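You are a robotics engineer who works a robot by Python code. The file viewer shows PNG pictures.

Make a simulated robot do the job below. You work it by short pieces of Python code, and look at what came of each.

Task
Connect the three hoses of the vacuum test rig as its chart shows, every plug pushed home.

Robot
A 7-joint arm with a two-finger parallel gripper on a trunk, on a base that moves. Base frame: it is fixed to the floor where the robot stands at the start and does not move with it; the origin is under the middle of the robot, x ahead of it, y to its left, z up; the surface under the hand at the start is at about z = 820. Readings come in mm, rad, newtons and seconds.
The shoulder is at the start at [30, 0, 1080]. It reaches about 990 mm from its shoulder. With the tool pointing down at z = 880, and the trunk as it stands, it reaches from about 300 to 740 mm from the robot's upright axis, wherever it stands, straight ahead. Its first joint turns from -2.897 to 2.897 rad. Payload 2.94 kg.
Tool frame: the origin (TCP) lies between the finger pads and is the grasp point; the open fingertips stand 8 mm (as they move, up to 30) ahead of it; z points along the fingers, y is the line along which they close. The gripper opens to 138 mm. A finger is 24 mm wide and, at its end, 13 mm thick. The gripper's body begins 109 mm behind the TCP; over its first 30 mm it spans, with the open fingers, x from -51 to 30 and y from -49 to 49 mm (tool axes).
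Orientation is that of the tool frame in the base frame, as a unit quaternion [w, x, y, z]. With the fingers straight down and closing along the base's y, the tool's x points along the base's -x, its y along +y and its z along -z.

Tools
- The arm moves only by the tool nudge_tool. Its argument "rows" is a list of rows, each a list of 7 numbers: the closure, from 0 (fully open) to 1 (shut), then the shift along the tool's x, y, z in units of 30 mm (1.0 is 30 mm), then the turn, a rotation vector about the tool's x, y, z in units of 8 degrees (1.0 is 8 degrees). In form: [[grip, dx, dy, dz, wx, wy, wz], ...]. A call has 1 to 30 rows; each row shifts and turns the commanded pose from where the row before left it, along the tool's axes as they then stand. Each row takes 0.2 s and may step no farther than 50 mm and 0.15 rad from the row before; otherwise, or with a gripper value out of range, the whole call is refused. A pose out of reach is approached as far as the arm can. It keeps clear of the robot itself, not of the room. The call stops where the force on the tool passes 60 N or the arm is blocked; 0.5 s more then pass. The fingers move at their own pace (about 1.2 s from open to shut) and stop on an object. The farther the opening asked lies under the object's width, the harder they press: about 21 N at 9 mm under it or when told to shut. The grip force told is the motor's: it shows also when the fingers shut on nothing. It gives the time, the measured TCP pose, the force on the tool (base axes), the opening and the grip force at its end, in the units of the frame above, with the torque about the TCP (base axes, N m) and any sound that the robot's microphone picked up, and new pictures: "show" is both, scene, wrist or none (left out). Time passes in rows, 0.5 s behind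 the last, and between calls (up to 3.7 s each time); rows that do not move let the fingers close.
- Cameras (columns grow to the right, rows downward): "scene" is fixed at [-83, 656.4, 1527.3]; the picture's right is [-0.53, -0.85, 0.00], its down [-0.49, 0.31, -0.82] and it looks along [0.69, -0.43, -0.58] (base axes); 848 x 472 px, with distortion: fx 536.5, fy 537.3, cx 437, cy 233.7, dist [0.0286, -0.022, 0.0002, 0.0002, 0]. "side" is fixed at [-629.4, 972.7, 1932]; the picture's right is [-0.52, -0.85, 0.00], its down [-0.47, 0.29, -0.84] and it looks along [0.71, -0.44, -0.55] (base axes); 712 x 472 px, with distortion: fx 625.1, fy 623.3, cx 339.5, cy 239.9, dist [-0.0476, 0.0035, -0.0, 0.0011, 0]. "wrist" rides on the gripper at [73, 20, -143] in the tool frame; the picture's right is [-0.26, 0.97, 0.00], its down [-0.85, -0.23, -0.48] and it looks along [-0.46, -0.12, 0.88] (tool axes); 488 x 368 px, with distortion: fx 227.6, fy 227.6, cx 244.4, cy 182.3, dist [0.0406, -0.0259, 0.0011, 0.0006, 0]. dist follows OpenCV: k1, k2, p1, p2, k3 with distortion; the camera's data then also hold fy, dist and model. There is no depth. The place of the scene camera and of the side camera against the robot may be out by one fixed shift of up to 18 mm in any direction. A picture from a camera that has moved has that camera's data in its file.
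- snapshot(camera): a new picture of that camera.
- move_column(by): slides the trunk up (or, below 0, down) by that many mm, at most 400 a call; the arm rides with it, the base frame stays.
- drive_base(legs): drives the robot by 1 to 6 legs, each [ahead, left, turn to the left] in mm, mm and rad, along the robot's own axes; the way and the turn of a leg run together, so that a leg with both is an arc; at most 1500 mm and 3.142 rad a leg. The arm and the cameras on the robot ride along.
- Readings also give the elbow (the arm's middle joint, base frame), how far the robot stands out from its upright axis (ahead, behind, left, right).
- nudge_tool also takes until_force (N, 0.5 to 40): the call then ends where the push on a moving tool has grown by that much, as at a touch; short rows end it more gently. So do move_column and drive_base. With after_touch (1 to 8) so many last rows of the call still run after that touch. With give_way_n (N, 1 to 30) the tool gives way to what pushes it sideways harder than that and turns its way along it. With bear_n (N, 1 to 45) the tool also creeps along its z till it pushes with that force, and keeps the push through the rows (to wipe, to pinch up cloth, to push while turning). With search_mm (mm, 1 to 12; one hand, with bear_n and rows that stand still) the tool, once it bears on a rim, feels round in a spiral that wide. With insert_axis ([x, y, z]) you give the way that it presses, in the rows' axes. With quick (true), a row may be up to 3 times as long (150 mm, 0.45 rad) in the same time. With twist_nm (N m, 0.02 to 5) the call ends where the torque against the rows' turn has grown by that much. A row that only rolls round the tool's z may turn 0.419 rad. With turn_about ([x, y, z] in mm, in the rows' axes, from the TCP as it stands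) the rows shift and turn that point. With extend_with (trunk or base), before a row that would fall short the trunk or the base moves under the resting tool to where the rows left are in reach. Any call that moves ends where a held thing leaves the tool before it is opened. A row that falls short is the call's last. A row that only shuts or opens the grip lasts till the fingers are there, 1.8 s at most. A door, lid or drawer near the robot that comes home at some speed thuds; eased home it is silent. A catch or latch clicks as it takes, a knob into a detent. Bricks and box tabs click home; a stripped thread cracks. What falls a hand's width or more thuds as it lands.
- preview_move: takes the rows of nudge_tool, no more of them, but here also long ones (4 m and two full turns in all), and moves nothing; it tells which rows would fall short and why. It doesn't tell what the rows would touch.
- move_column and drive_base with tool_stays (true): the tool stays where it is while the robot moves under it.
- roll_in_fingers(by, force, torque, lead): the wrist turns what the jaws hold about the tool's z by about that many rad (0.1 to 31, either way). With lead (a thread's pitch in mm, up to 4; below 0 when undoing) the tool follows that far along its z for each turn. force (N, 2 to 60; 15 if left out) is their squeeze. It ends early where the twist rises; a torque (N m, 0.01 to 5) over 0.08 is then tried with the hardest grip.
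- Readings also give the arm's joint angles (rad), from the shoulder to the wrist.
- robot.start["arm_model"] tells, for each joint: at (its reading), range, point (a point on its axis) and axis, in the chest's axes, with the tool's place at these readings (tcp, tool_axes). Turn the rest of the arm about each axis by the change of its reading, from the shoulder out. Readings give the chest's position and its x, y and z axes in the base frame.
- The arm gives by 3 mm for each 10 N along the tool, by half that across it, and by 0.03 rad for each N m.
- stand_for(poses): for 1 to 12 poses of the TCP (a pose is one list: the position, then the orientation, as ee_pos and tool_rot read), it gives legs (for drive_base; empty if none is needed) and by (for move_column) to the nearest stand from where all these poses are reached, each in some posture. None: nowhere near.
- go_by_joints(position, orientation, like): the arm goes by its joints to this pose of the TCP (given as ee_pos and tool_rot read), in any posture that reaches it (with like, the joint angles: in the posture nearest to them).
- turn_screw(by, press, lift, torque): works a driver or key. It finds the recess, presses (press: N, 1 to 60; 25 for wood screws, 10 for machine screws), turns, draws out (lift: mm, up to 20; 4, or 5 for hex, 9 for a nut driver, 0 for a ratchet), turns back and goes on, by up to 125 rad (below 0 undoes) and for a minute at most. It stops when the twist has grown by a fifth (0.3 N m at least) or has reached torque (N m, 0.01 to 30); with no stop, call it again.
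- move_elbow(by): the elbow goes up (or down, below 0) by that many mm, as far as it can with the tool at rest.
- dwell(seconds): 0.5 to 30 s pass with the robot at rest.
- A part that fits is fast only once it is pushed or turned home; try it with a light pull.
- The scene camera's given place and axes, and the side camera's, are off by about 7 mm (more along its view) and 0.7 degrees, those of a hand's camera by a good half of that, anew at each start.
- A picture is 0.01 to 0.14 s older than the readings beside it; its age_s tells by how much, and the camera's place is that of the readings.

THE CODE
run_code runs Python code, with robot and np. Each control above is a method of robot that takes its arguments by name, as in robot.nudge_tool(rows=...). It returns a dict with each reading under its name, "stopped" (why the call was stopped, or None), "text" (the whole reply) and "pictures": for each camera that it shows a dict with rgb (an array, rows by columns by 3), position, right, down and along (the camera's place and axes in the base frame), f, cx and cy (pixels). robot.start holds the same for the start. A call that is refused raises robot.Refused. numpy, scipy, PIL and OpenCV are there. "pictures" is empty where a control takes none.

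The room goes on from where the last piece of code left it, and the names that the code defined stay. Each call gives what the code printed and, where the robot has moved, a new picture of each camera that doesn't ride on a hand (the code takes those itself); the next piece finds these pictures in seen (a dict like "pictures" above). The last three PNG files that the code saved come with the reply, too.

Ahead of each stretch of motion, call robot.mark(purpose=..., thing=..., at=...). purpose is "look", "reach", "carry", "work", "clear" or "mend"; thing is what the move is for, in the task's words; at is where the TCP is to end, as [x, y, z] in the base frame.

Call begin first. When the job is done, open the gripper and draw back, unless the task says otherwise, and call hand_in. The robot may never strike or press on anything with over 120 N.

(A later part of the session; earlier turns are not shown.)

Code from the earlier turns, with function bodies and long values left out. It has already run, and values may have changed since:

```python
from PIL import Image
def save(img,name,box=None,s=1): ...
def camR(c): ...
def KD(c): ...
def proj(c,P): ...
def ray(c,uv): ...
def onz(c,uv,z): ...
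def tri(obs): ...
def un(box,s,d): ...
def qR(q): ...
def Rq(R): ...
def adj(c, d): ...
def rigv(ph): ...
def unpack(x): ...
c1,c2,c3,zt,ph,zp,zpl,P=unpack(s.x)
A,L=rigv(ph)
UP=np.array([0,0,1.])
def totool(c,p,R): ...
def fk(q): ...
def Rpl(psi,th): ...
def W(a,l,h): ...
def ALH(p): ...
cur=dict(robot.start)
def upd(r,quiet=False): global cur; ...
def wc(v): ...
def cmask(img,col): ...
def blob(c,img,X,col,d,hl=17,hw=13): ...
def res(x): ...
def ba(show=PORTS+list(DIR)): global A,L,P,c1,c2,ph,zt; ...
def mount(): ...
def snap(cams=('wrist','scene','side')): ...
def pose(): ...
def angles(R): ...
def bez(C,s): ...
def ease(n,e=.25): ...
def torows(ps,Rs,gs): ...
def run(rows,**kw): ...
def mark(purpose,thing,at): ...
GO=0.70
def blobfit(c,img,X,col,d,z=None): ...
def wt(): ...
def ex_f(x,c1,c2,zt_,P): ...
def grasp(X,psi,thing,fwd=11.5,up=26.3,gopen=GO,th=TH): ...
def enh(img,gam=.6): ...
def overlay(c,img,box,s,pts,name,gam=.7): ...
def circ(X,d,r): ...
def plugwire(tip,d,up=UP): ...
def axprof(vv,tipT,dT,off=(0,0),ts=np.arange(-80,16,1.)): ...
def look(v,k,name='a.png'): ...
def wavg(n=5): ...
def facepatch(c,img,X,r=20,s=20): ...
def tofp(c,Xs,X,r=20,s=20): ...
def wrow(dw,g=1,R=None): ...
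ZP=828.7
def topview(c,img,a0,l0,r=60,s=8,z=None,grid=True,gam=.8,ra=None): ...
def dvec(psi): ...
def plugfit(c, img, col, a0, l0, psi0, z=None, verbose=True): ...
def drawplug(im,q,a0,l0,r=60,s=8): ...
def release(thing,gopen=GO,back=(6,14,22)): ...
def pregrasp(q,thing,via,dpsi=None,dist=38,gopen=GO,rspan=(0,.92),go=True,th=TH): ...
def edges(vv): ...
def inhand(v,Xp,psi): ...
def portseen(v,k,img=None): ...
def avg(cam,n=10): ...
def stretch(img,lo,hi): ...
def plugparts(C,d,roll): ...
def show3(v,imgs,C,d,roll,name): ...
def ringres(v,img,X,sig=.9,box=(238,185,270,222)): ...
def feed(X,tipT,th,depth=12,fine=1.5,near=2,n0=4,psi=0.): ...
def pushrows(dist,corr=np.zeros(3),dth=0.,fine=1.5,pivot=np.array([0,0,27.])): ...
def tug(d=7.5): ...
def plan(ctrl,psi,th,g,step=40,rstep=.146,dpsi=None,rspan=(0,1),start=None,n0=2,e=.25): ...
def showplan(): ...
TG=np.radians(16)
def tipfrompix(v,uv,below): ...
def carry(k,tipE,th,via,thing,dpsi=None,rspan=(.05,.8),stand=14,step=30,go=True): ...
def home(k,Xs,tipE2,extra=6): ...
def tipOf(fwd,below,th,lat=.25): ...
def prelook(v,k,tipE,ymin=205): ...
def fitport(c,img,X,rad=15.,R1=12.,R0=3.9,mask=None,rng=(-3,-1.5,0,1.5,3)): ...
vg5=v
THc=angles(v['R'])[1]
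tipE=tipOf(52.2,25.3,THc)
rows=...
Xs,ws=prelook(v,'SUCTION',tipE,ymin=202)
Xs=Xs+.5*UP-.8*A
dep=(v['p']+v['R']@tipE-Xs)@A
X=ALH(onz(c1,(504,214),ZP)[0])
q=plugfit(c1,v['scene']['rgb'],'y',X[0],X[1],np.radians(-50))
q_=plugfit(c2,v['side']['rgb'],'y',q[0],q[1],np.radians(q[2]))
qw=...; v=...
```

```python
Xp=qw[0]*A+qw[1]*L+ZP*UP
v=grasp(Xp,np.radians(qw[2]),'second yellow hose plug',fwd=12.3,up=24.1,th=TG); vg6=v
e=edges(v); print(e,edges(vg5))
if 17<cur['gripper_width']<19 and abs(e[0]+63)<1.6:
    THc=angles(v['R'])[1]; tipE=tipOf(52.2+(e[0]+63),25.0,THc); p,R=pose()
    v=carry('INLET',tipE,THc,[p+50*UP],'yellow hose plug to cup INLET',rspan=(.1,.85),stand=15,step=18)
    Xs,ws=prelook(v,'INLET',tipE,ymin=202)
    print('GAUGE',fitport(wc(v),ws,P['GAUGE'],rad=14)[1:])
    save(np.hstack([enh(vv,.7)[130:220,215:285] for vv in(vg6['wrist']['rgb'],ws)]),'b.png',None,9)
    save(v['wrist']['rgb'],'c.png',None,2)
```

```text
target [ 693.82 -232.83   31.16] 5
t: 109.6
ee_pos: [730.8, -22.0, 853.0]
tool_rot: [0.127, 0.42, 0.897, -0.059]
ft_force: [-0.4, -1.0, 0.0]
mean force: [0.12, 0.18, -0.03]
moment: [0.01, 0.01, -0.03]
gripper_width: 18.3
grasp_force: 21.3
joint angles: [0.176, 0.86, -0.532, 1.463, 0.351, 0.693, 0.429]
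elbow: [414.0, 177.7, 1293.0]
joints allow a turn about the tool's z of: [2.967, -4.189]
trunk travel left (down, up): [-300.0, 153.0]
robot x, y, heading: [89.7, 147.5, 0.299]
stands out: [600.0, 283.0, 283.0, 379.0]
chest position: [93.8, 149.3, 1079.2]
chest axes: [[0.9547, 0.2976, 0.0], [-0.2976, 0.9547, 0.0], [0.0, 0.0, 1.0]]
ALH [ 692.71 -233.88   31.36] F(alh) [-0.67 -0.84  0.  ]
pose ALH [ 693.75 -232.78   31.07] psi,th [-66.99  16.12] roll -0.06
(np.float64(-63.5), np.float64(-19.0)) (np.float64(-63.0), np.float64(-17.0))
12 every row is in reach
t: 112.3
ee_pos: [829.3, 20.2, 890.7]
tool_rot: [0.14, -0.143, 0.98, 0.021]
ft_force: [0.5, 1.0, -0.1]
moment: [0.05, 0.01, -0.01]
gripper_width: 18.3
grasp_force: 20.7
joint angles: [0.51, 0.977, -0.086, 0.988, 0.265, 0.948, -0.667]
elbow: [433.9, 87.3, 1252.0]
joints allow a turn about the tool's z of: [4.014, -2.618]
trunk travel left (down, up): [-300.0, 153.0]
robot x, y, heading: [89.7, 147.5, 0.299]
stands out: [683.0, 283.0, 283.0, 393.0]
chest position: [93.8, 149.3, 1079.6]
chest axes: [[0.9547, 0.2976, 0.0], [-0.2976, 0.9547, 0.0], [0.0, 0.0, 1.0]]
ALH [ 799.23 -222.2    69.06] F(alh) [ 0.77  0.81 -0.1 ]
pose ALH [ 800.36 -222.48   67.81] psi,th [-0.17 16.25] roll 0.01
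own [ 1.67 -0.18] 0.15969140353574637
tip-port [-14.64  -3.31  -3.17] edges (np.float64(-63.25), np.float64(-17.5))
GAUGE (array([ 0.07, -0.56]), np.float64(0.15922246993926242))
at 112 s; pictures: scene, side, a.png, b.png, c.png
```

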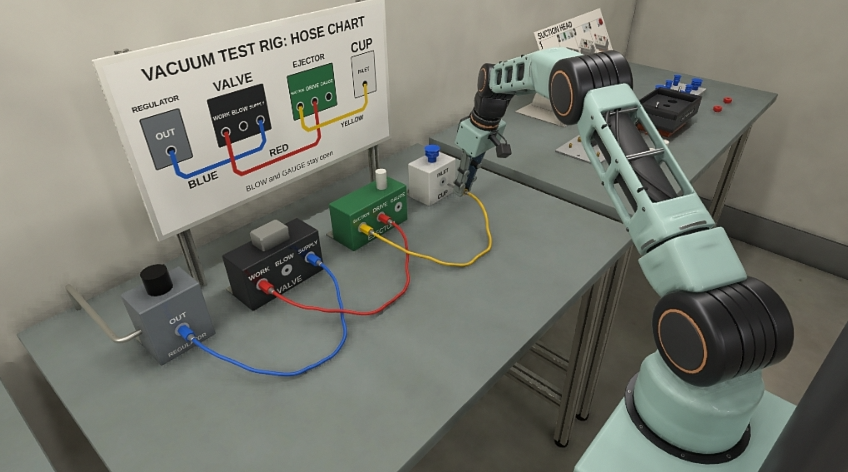

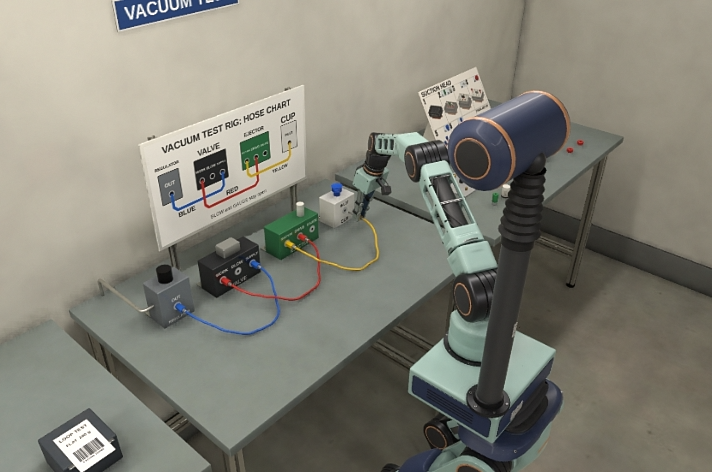

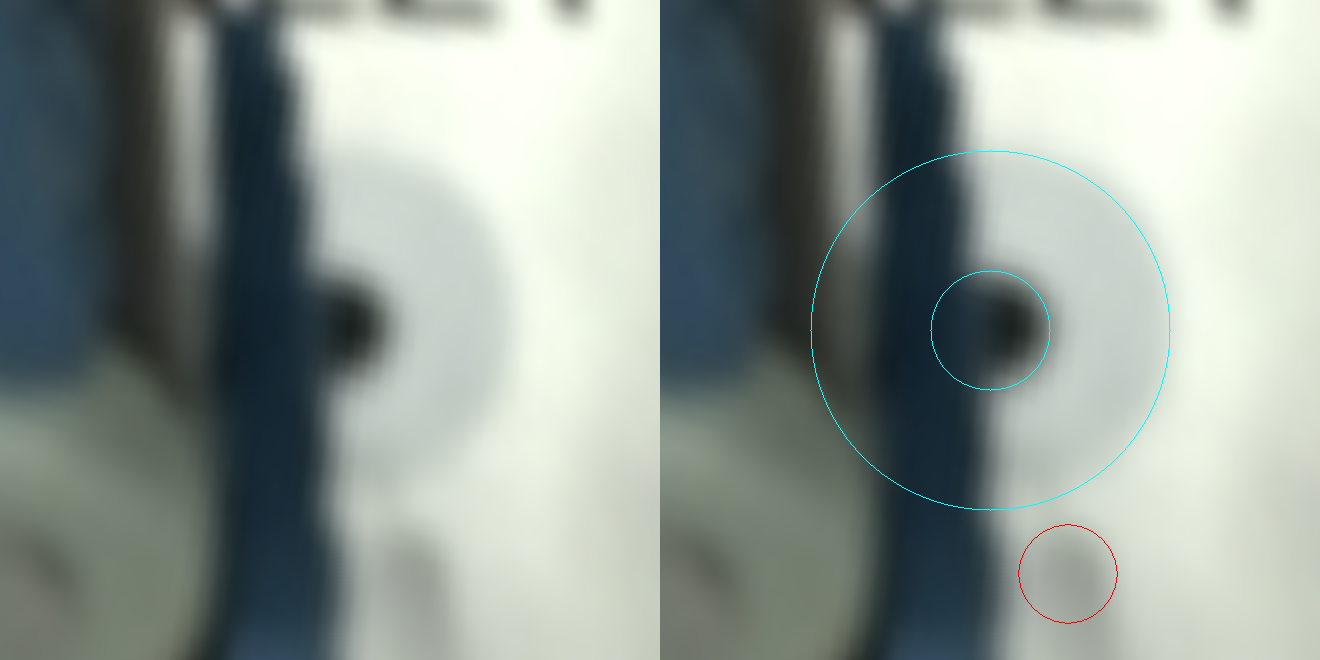

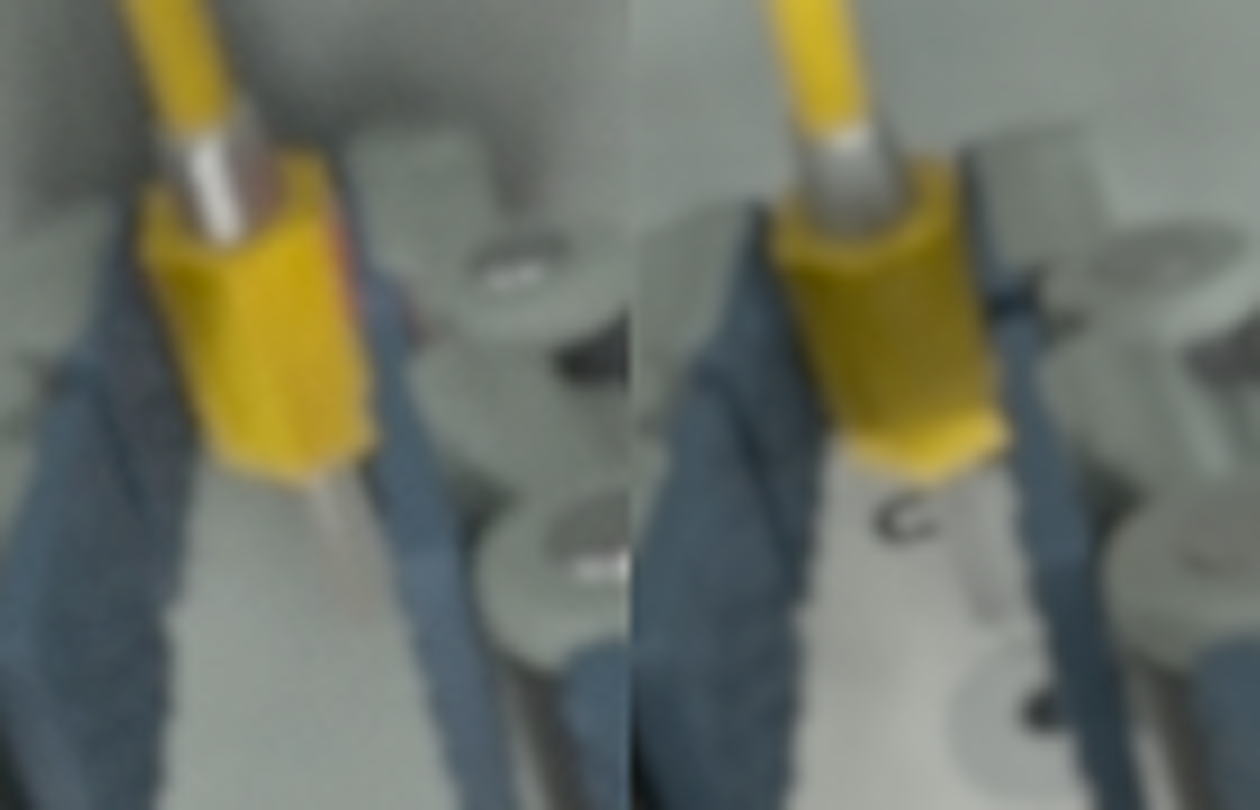

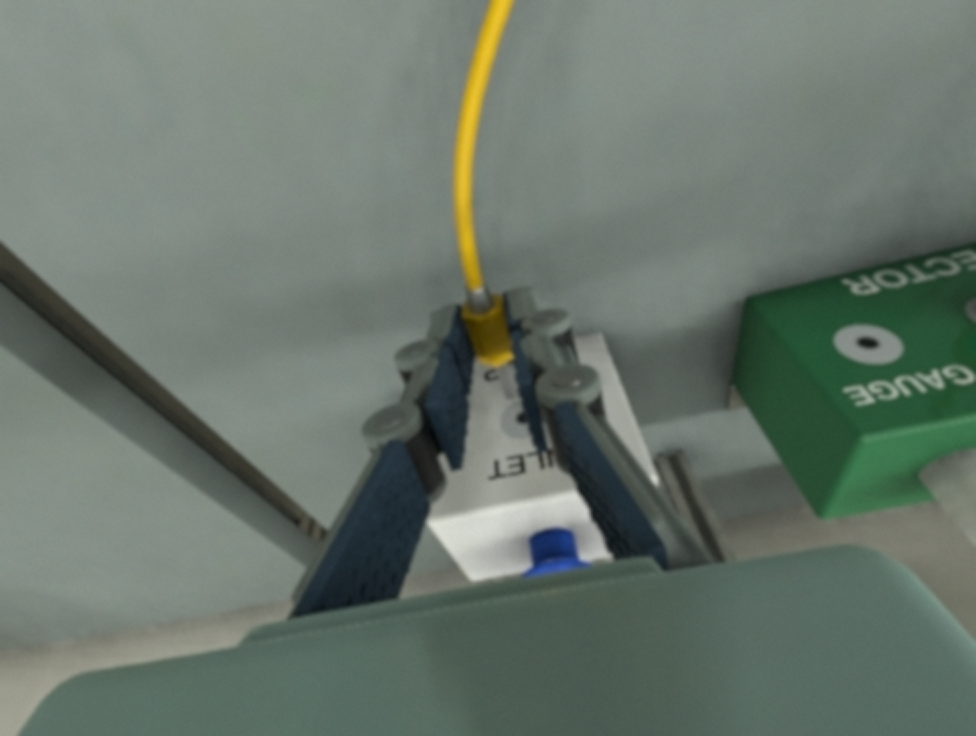

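```python
Xs=Xs-.3*L+.3*UP
rows=feed(Xs,tipE,THc,depth=10); print(robot.preview_move(rows=rows+[wrow(27*A,R=Rpl(0,THc))])['text'])
mark('work','yellow hose plug into cup INLET',Xs+30*A-Rpl(0,THc)@tipE)
v=run(rows,until_force=6)
dep=(v['p']+v['R']@tipE-Xs)@A; print('tip',ALH(v['p']+v['R']@tipE)-ALH(Xs),edges(v)); look(v,'INLET','c.png')
if dep>6 and abs(edges(v)[0]+63.25)<1: v=home('INLET',Xs,tipE,extra=5.5)
```

```text
every row is in reach
t: 115.2
ee_pos: [850.9, 29.0, 893.6]
tool_rot: [0.135, -0.144, 0.98, 0.019]
ft_force: [-0.6, -1.6, -0.4]
moment: [-0.06, 0.0, -0.08]
gripper_width: 18.3
grasp_force: 21.1
joint angles: [0.489, 1.059, -0.096, 0.817, 0.253, 1.04, -0.618]
elbow: [447.6, 94.1, 1226.0]
joints allow a turn about the tool's z of: [3.84, -2.618]
trunk travel left (down, up): [-300.0, 153.0]
robot x, y, heading: [89.7, 147.5, 0.299]
stands out: [707.0, 283.0, 283.0, 389.0]
chest position: [93.8, 149.2, 1079.6]
chest axes: [[0.9547, 0.2975, 0.0001], [-0.2975, 0.9547, 0.0001], [0.0, -0.0002, 1.0]]
ALH [ 822.46 -220.07   71.96] F(alh) [-1.04 -1.36 -0.4 ]
pose ALH [ 823.05 -219.23   72.6 ] psi,th [-0.19 15.73] roll 0.05
tip [7.82 0.25 0.86] (np.float64(-63.25), np.float64(-17.25))
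t: 119.1
ee_pos: [871.6, 36.0, 893.2]
tool_rot: [0.132, -0.143, 0.981, 0.019]
ft_force: [-2.5, -2.7, -1.5]
moment: [-0.03, 0.05, -0.08]
gripper_width: 18.3
grasp_force: 20.8
joint angles: [0.48, 1.164, -0.103, 0.604, 0.243, 1.147, -0.572]
elbow: [459.5, 94.3, 1193.0]
joints allow a turn about the tool's z of: [3.665, -2.618]
trunk travel left (down, up): [-301.0, 153.0]
robot x, y, heading: [89.9, 147.5, 0.299]
stands out: [726.0, 283.0, 283.0, 388.0]
chest position: [93.9, 149.1, 1079.6]
chest axes: [[0.9547, 0.2976, 0.0002], [-0.2976, 0.9547, 0.0002], [-0.0002, -0.0002, 1.0]]
heard: snap
stopped in row 16: the force on the tool changed by as much as was asked; the commanded pose now lies on the row's line, as far along as the tool got
ALH [ 844.3  -219.41   71.56] F(alh) [-3.18 -1.85 -1.5 ]
pose ALH [ 843.04 -219.71   72.66] psi,th [-0.16 15.28] roll -0.03
tip [27.61 -0.23  0.5 ] (np.float64(-63.5), np.float64(-17.5)) SNAP
t: 120.3
ee_pos: [870.4, 35.6, 893.9]
tool_rot: [0.138, -0.145, 0.98, 0.019]
ft_force: [5.4, -2.0, -0.9]
mean force: [4.3, -1.59, -0.87]
moment: [-0.03, -0.03, -0.12]
gripper_width: 18.3
grasp_force: 21.2
joint angles: [0.482, 1.138, -0.096, 0.661, 0.248, 1.107, -0.586]
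elbow: [456.3, 95.3, 1198.1]
joints allow a turn about the tool's z of: [3.665, -2.618]
trunk travel left (down, up): [-301.0, 153.0]
robot x, y, heading: [89.8, 147.5, 0.299]
stands out: [726.0, 283.0, 283.0, 388.0]
chest position: [94.4, 149.1, 1079.6]
chest axes: [[0.9547, 0.2976, -0.0006], [-0.2976, 0.9547, 0.0004], [0.0007, -0.0002, 1.0]]
ALH [ 843.04 -219.44   72.26] F(alh) [ 4.58 -3.49 -0.9 ]
pose ALH [ 842.21 -219.29   71.79] psi,th [-0.09 16.04] roll 0.01
moved [-0.82  0.42 -0.87] mean force along a 3.650523828976838
at 120 s; pictures: scene, side, c.png, a.png, b.png
```

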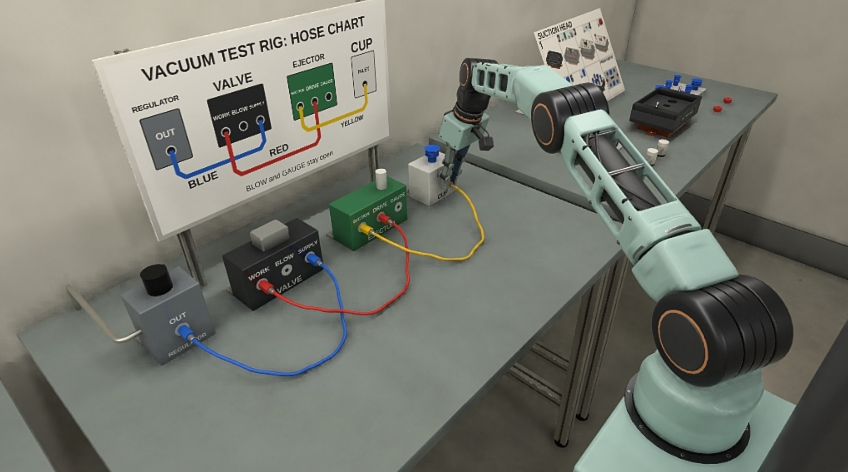

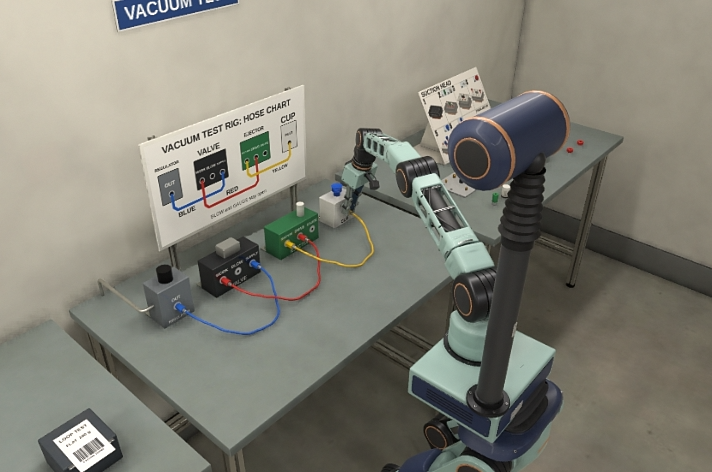

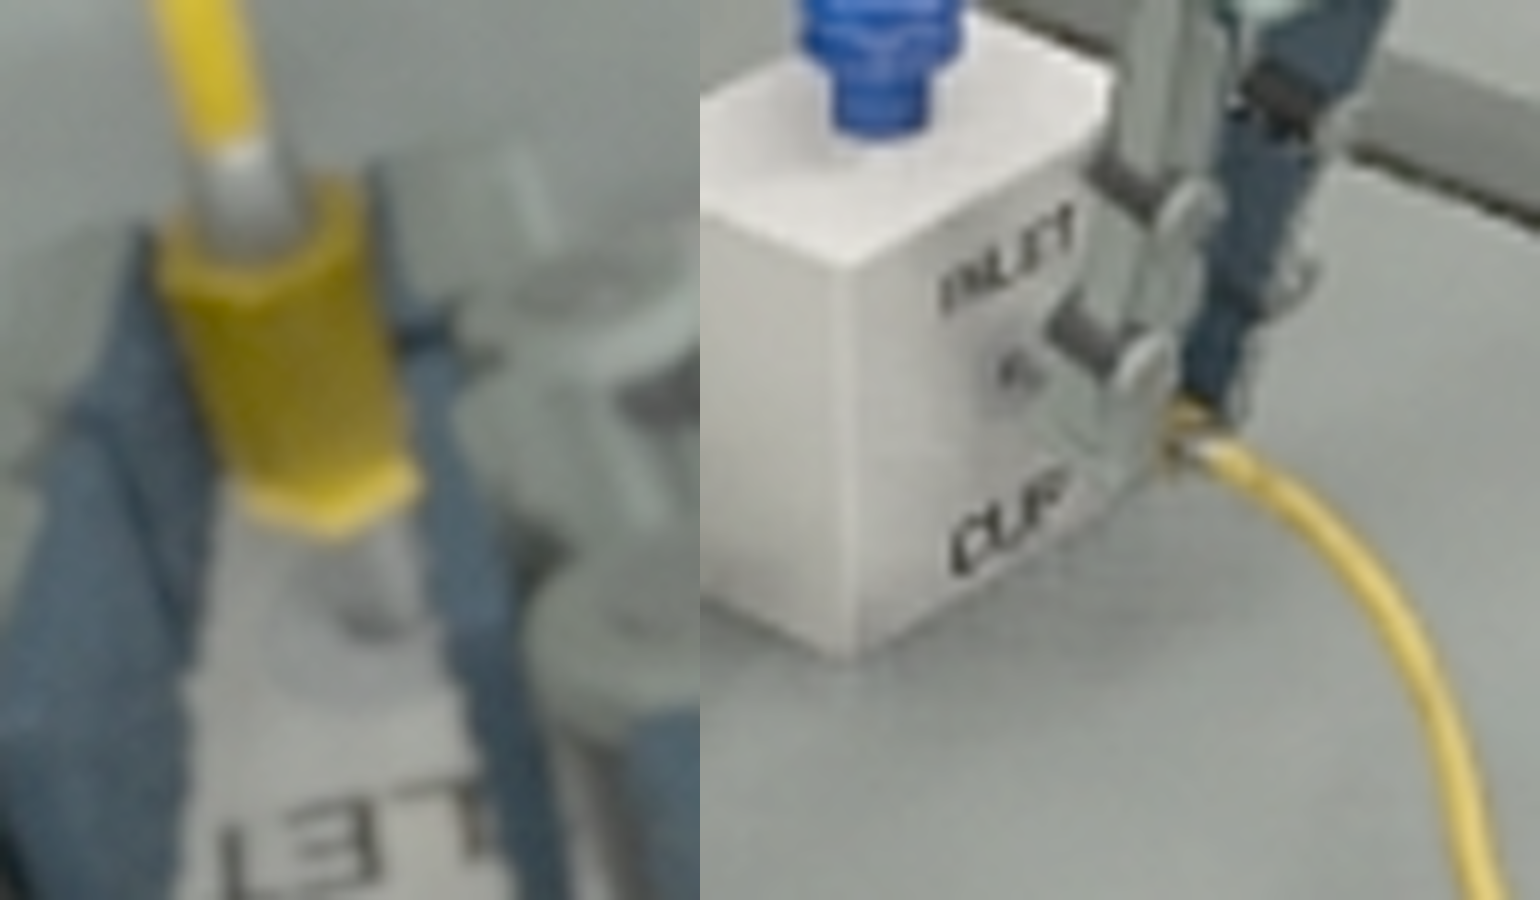

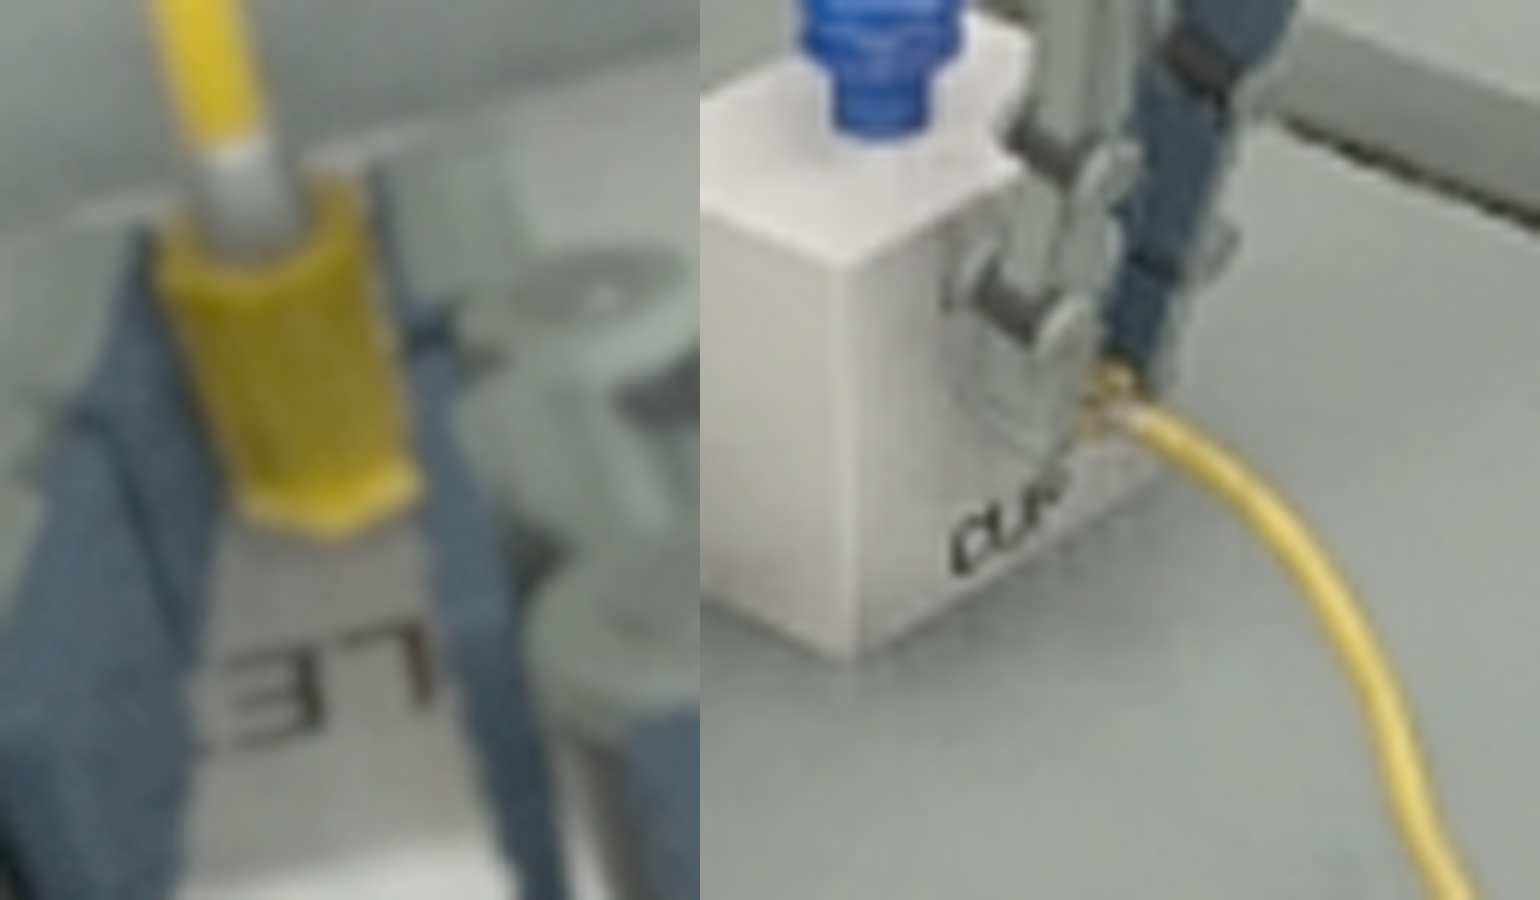

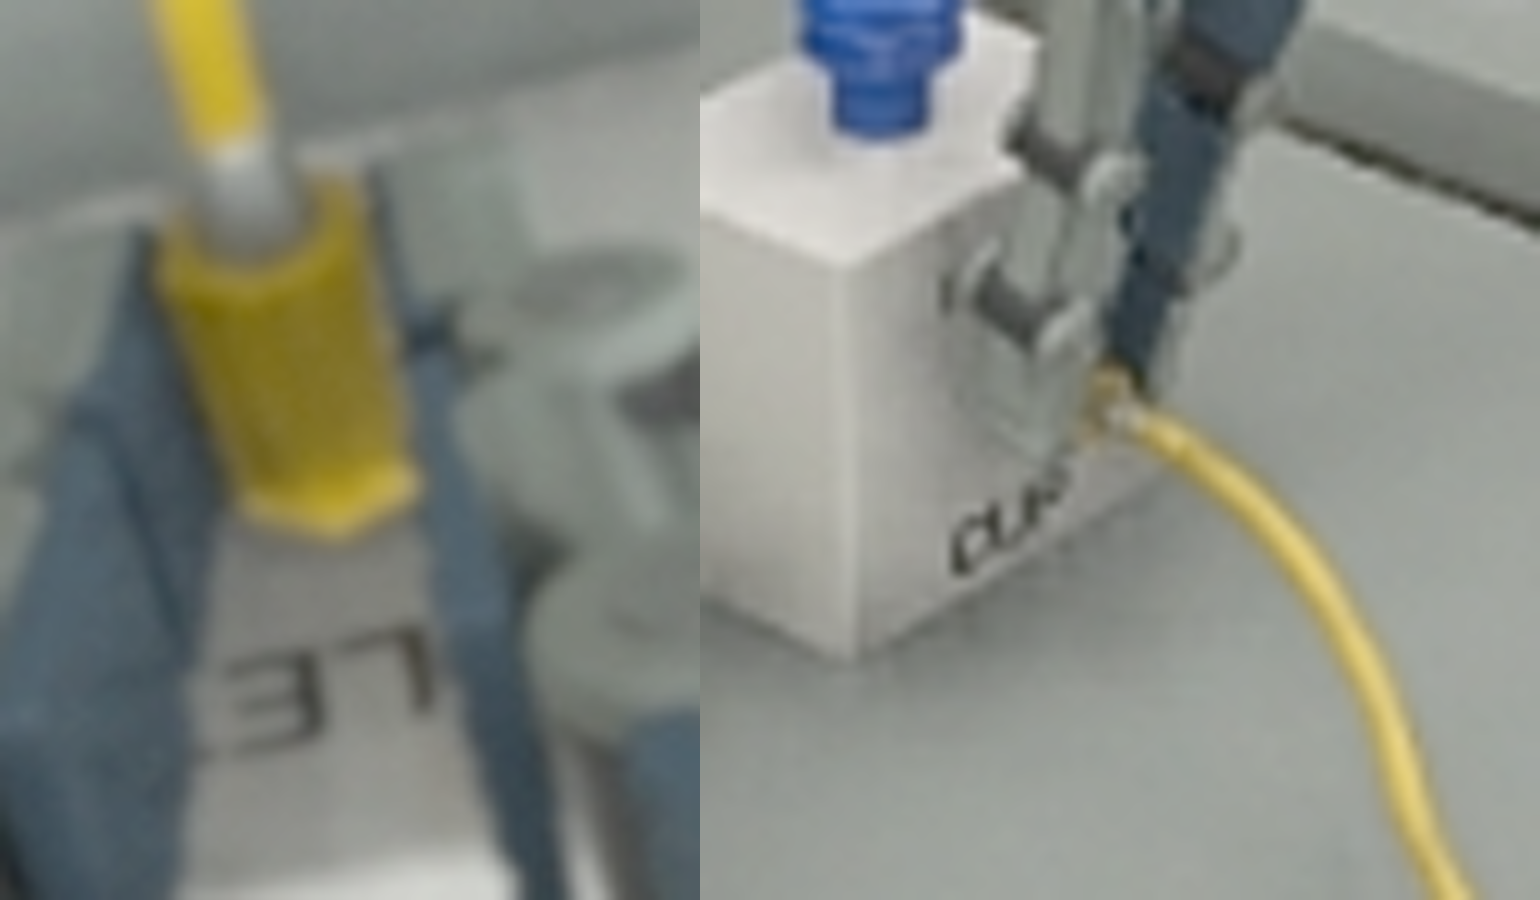

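```python
p,R=pose(); T=W(690,-190,260)
rows=plan([p-R[:,2]*90-8*A,T],0,np.radians(10),GO,step=38,rspan=(.3,1))
for i,r_ in enumerate(rows):
    if plan.ps[i][2]-p[2]>45: r_[0]=0.
rows=[[GO,0,0,0,0,0,0]]+rows; print(len(rows),[r_[0] for r_ in rows])
mark('clear','yellow hose plug in cup INLET',T); v=run(rows)
ss=avg('scene',4); ims=[]
for k in['OUT','WORK','SUPPLY','SUCTION','DRIVE','INLET']:
    u=proj(c1,P[k])[0].astype(int); bx=(u[0]-20,u[1]-22,u[0]+25,u[1]+23)
    pts=plugparts(P[k]-13*A,A,0); ims.append(overlay(c1,ss.astype(np.uint8),bx,10,[pts[1]],None,.8))
Image.fromarray(np.vstack([np.hstack(ims[:3]),np.hstack(ims[3:])])).save('a.png')
save(ss.astype(np.uint8),'b.png',(80,0,560,400),3)
save(v['wrist']['rgb'],'c.png',None,3)
```

```text
10 [0.7, 0.7, 0.7, 0.7, 0.0, 0.0, 0.0, 0.0, 0.0, 0.0]
t: 124.0
ee_pos: [714.8, 19.1, 1081.4]
tool_rot: [0.087, -0.148, 0.985, 0.013]
ft_force: [-1.0, -0.1, -0.1]
moment: [0.01, 0.01, -0.01]
gripper_width: 137.4
grasp_force: 0.0
joint angles: [0.497, 0.552, -0.129, 1.178, 0.173, 1.274, -0.635]
elbow: [334.4, 112.8, 1368.9]
joints allow a turn about the tool's z of: [4.014, -2.618]
trunk travel left (down, up): [-301.0, 153.0]
robot x, y, heading: [89.7, 147.5, 0.299]
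stands out: [583.0, 283.0, 283.0, 403.0]
chest position: [93.8, 149.3, 1079.6]
chest axes: [[0.9547, 0.2976, 0.0], [-0.2976, 0.9547, 0.0], [0.0, 0.0, 1.0]]
ALH [ 689.38 -189.91  259.76] F(alh) [-0.99  0.2  -0.1 ]
pose ALH [ 690.79 -190.88  260.33] psi,th [ 0.14 10.12] roll 0.03
at 124 s; pictures: scene, side, a.png, b.png, c.png
```

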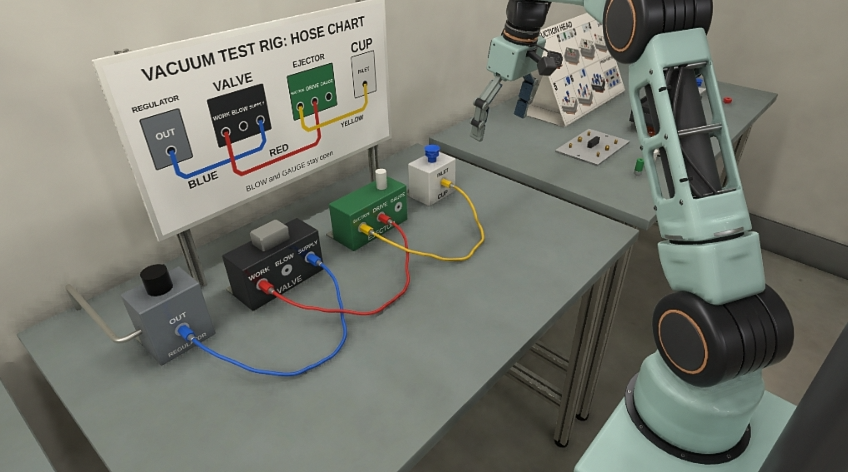

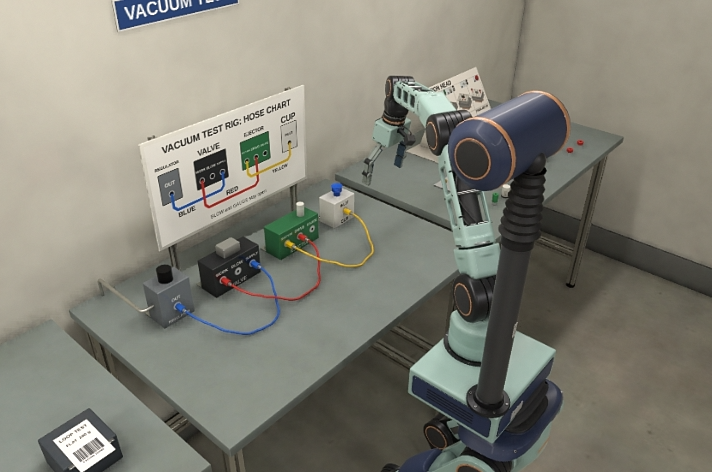

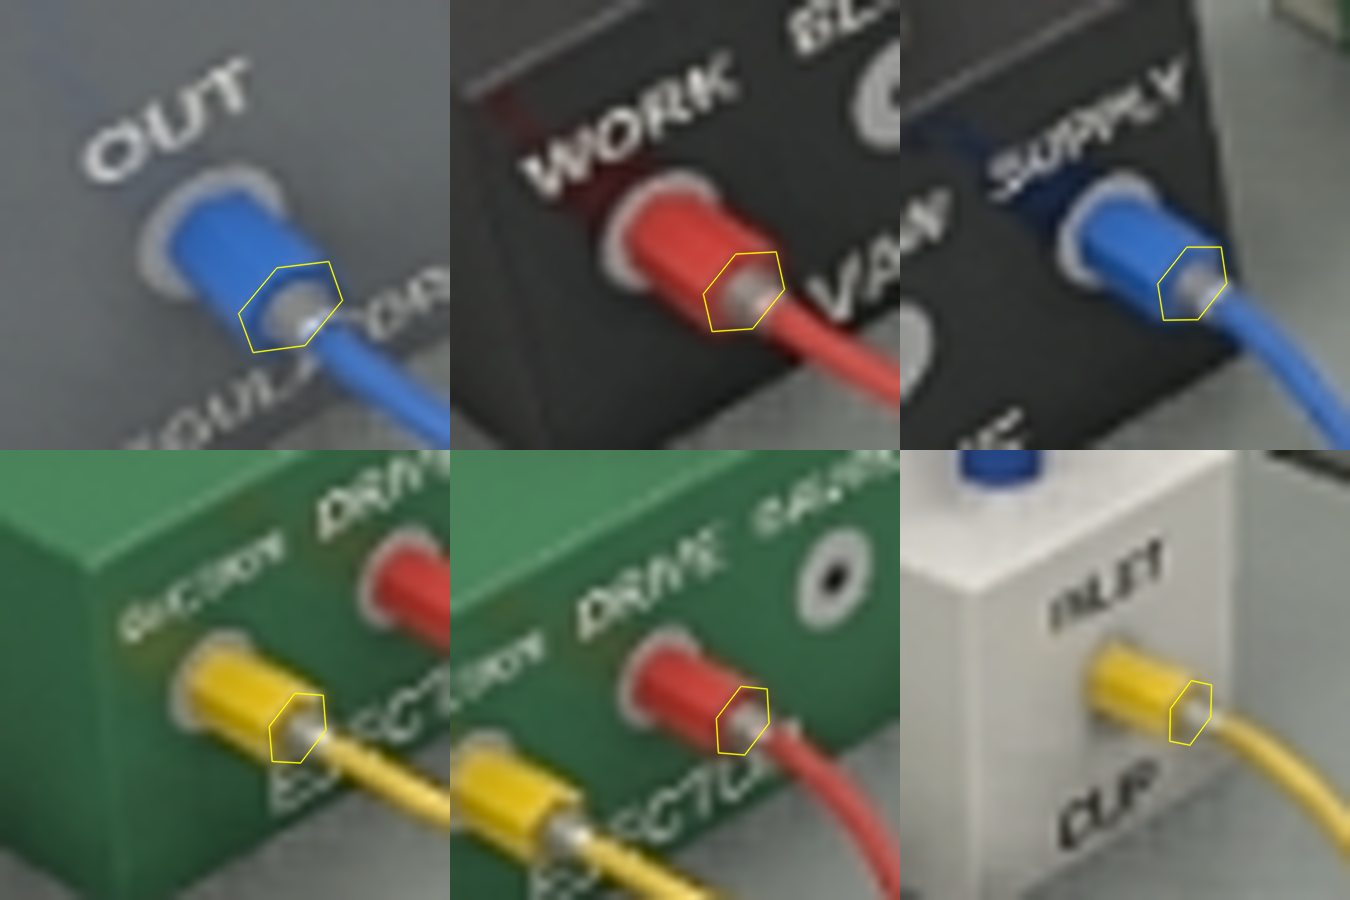

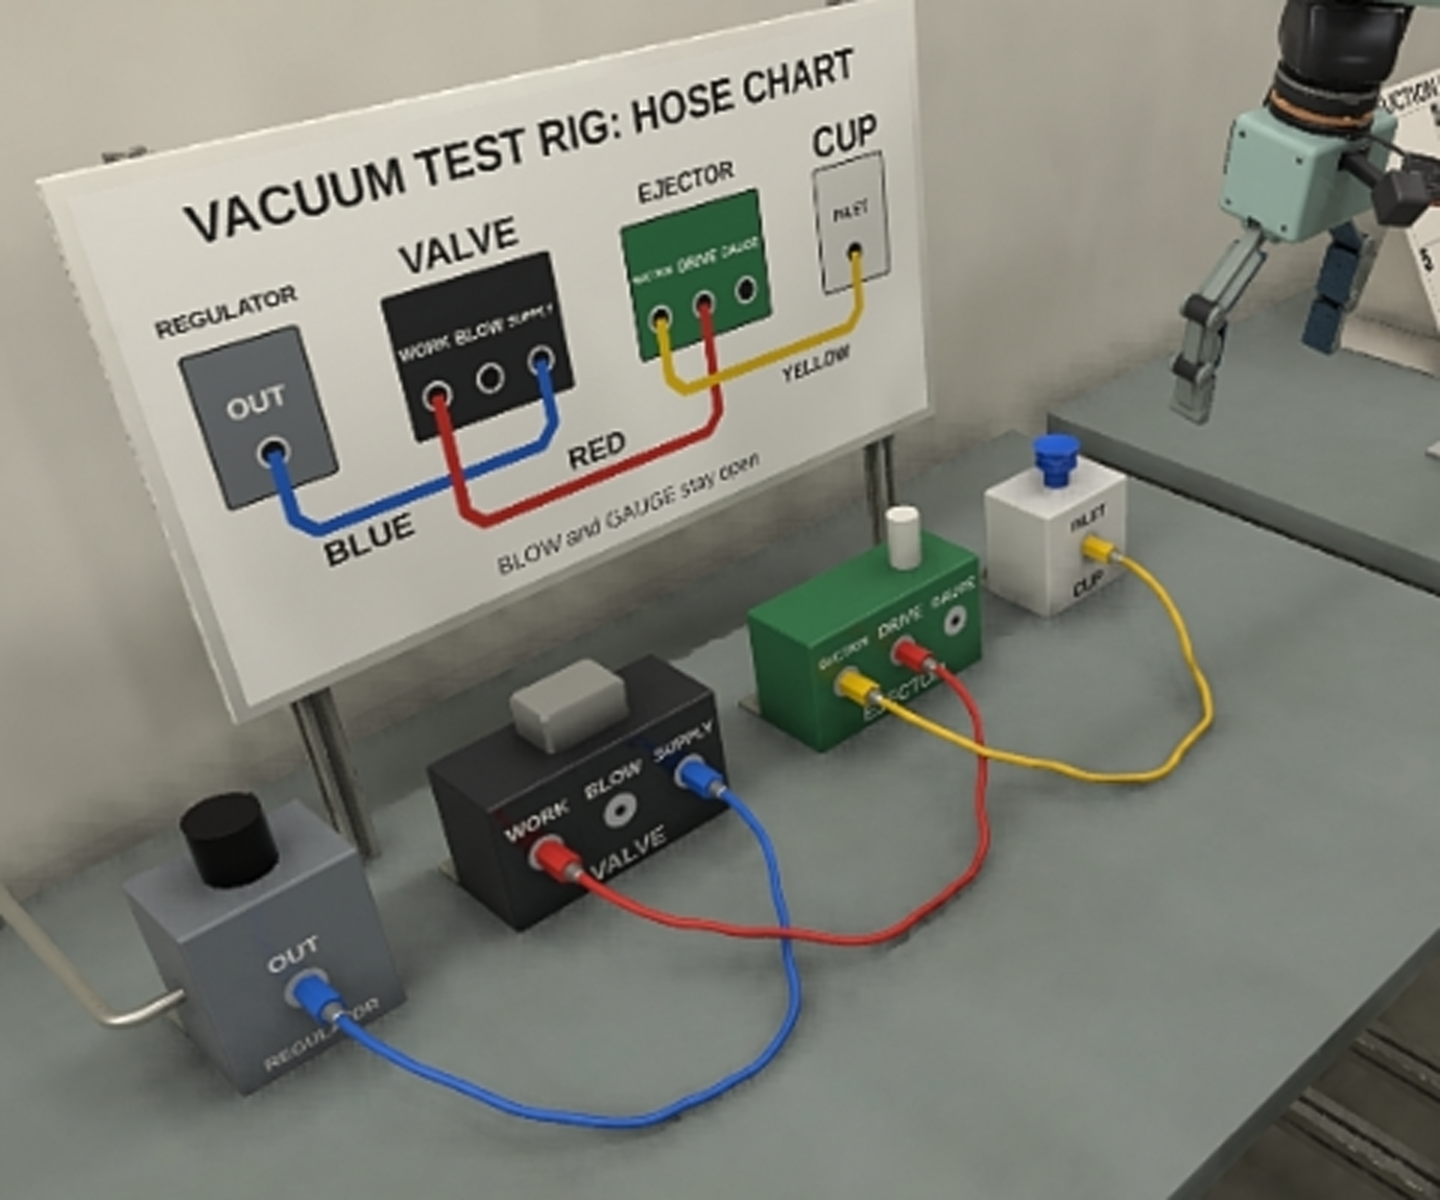

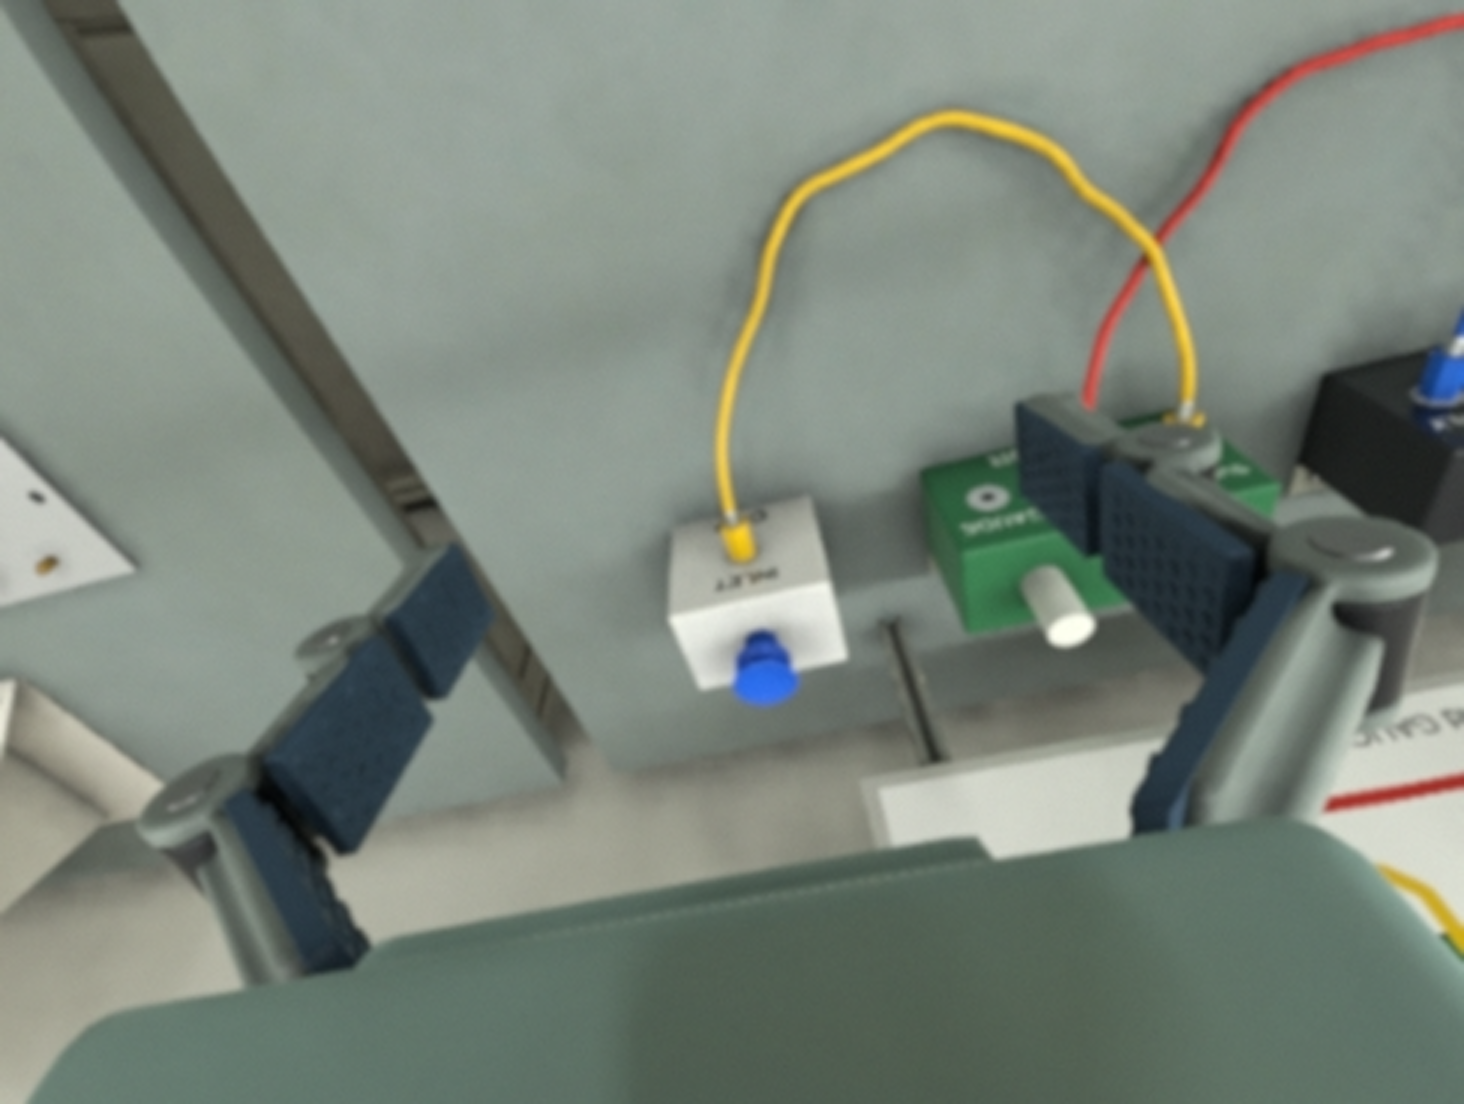

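Request:
hand_in()

```text
Handed in.
```

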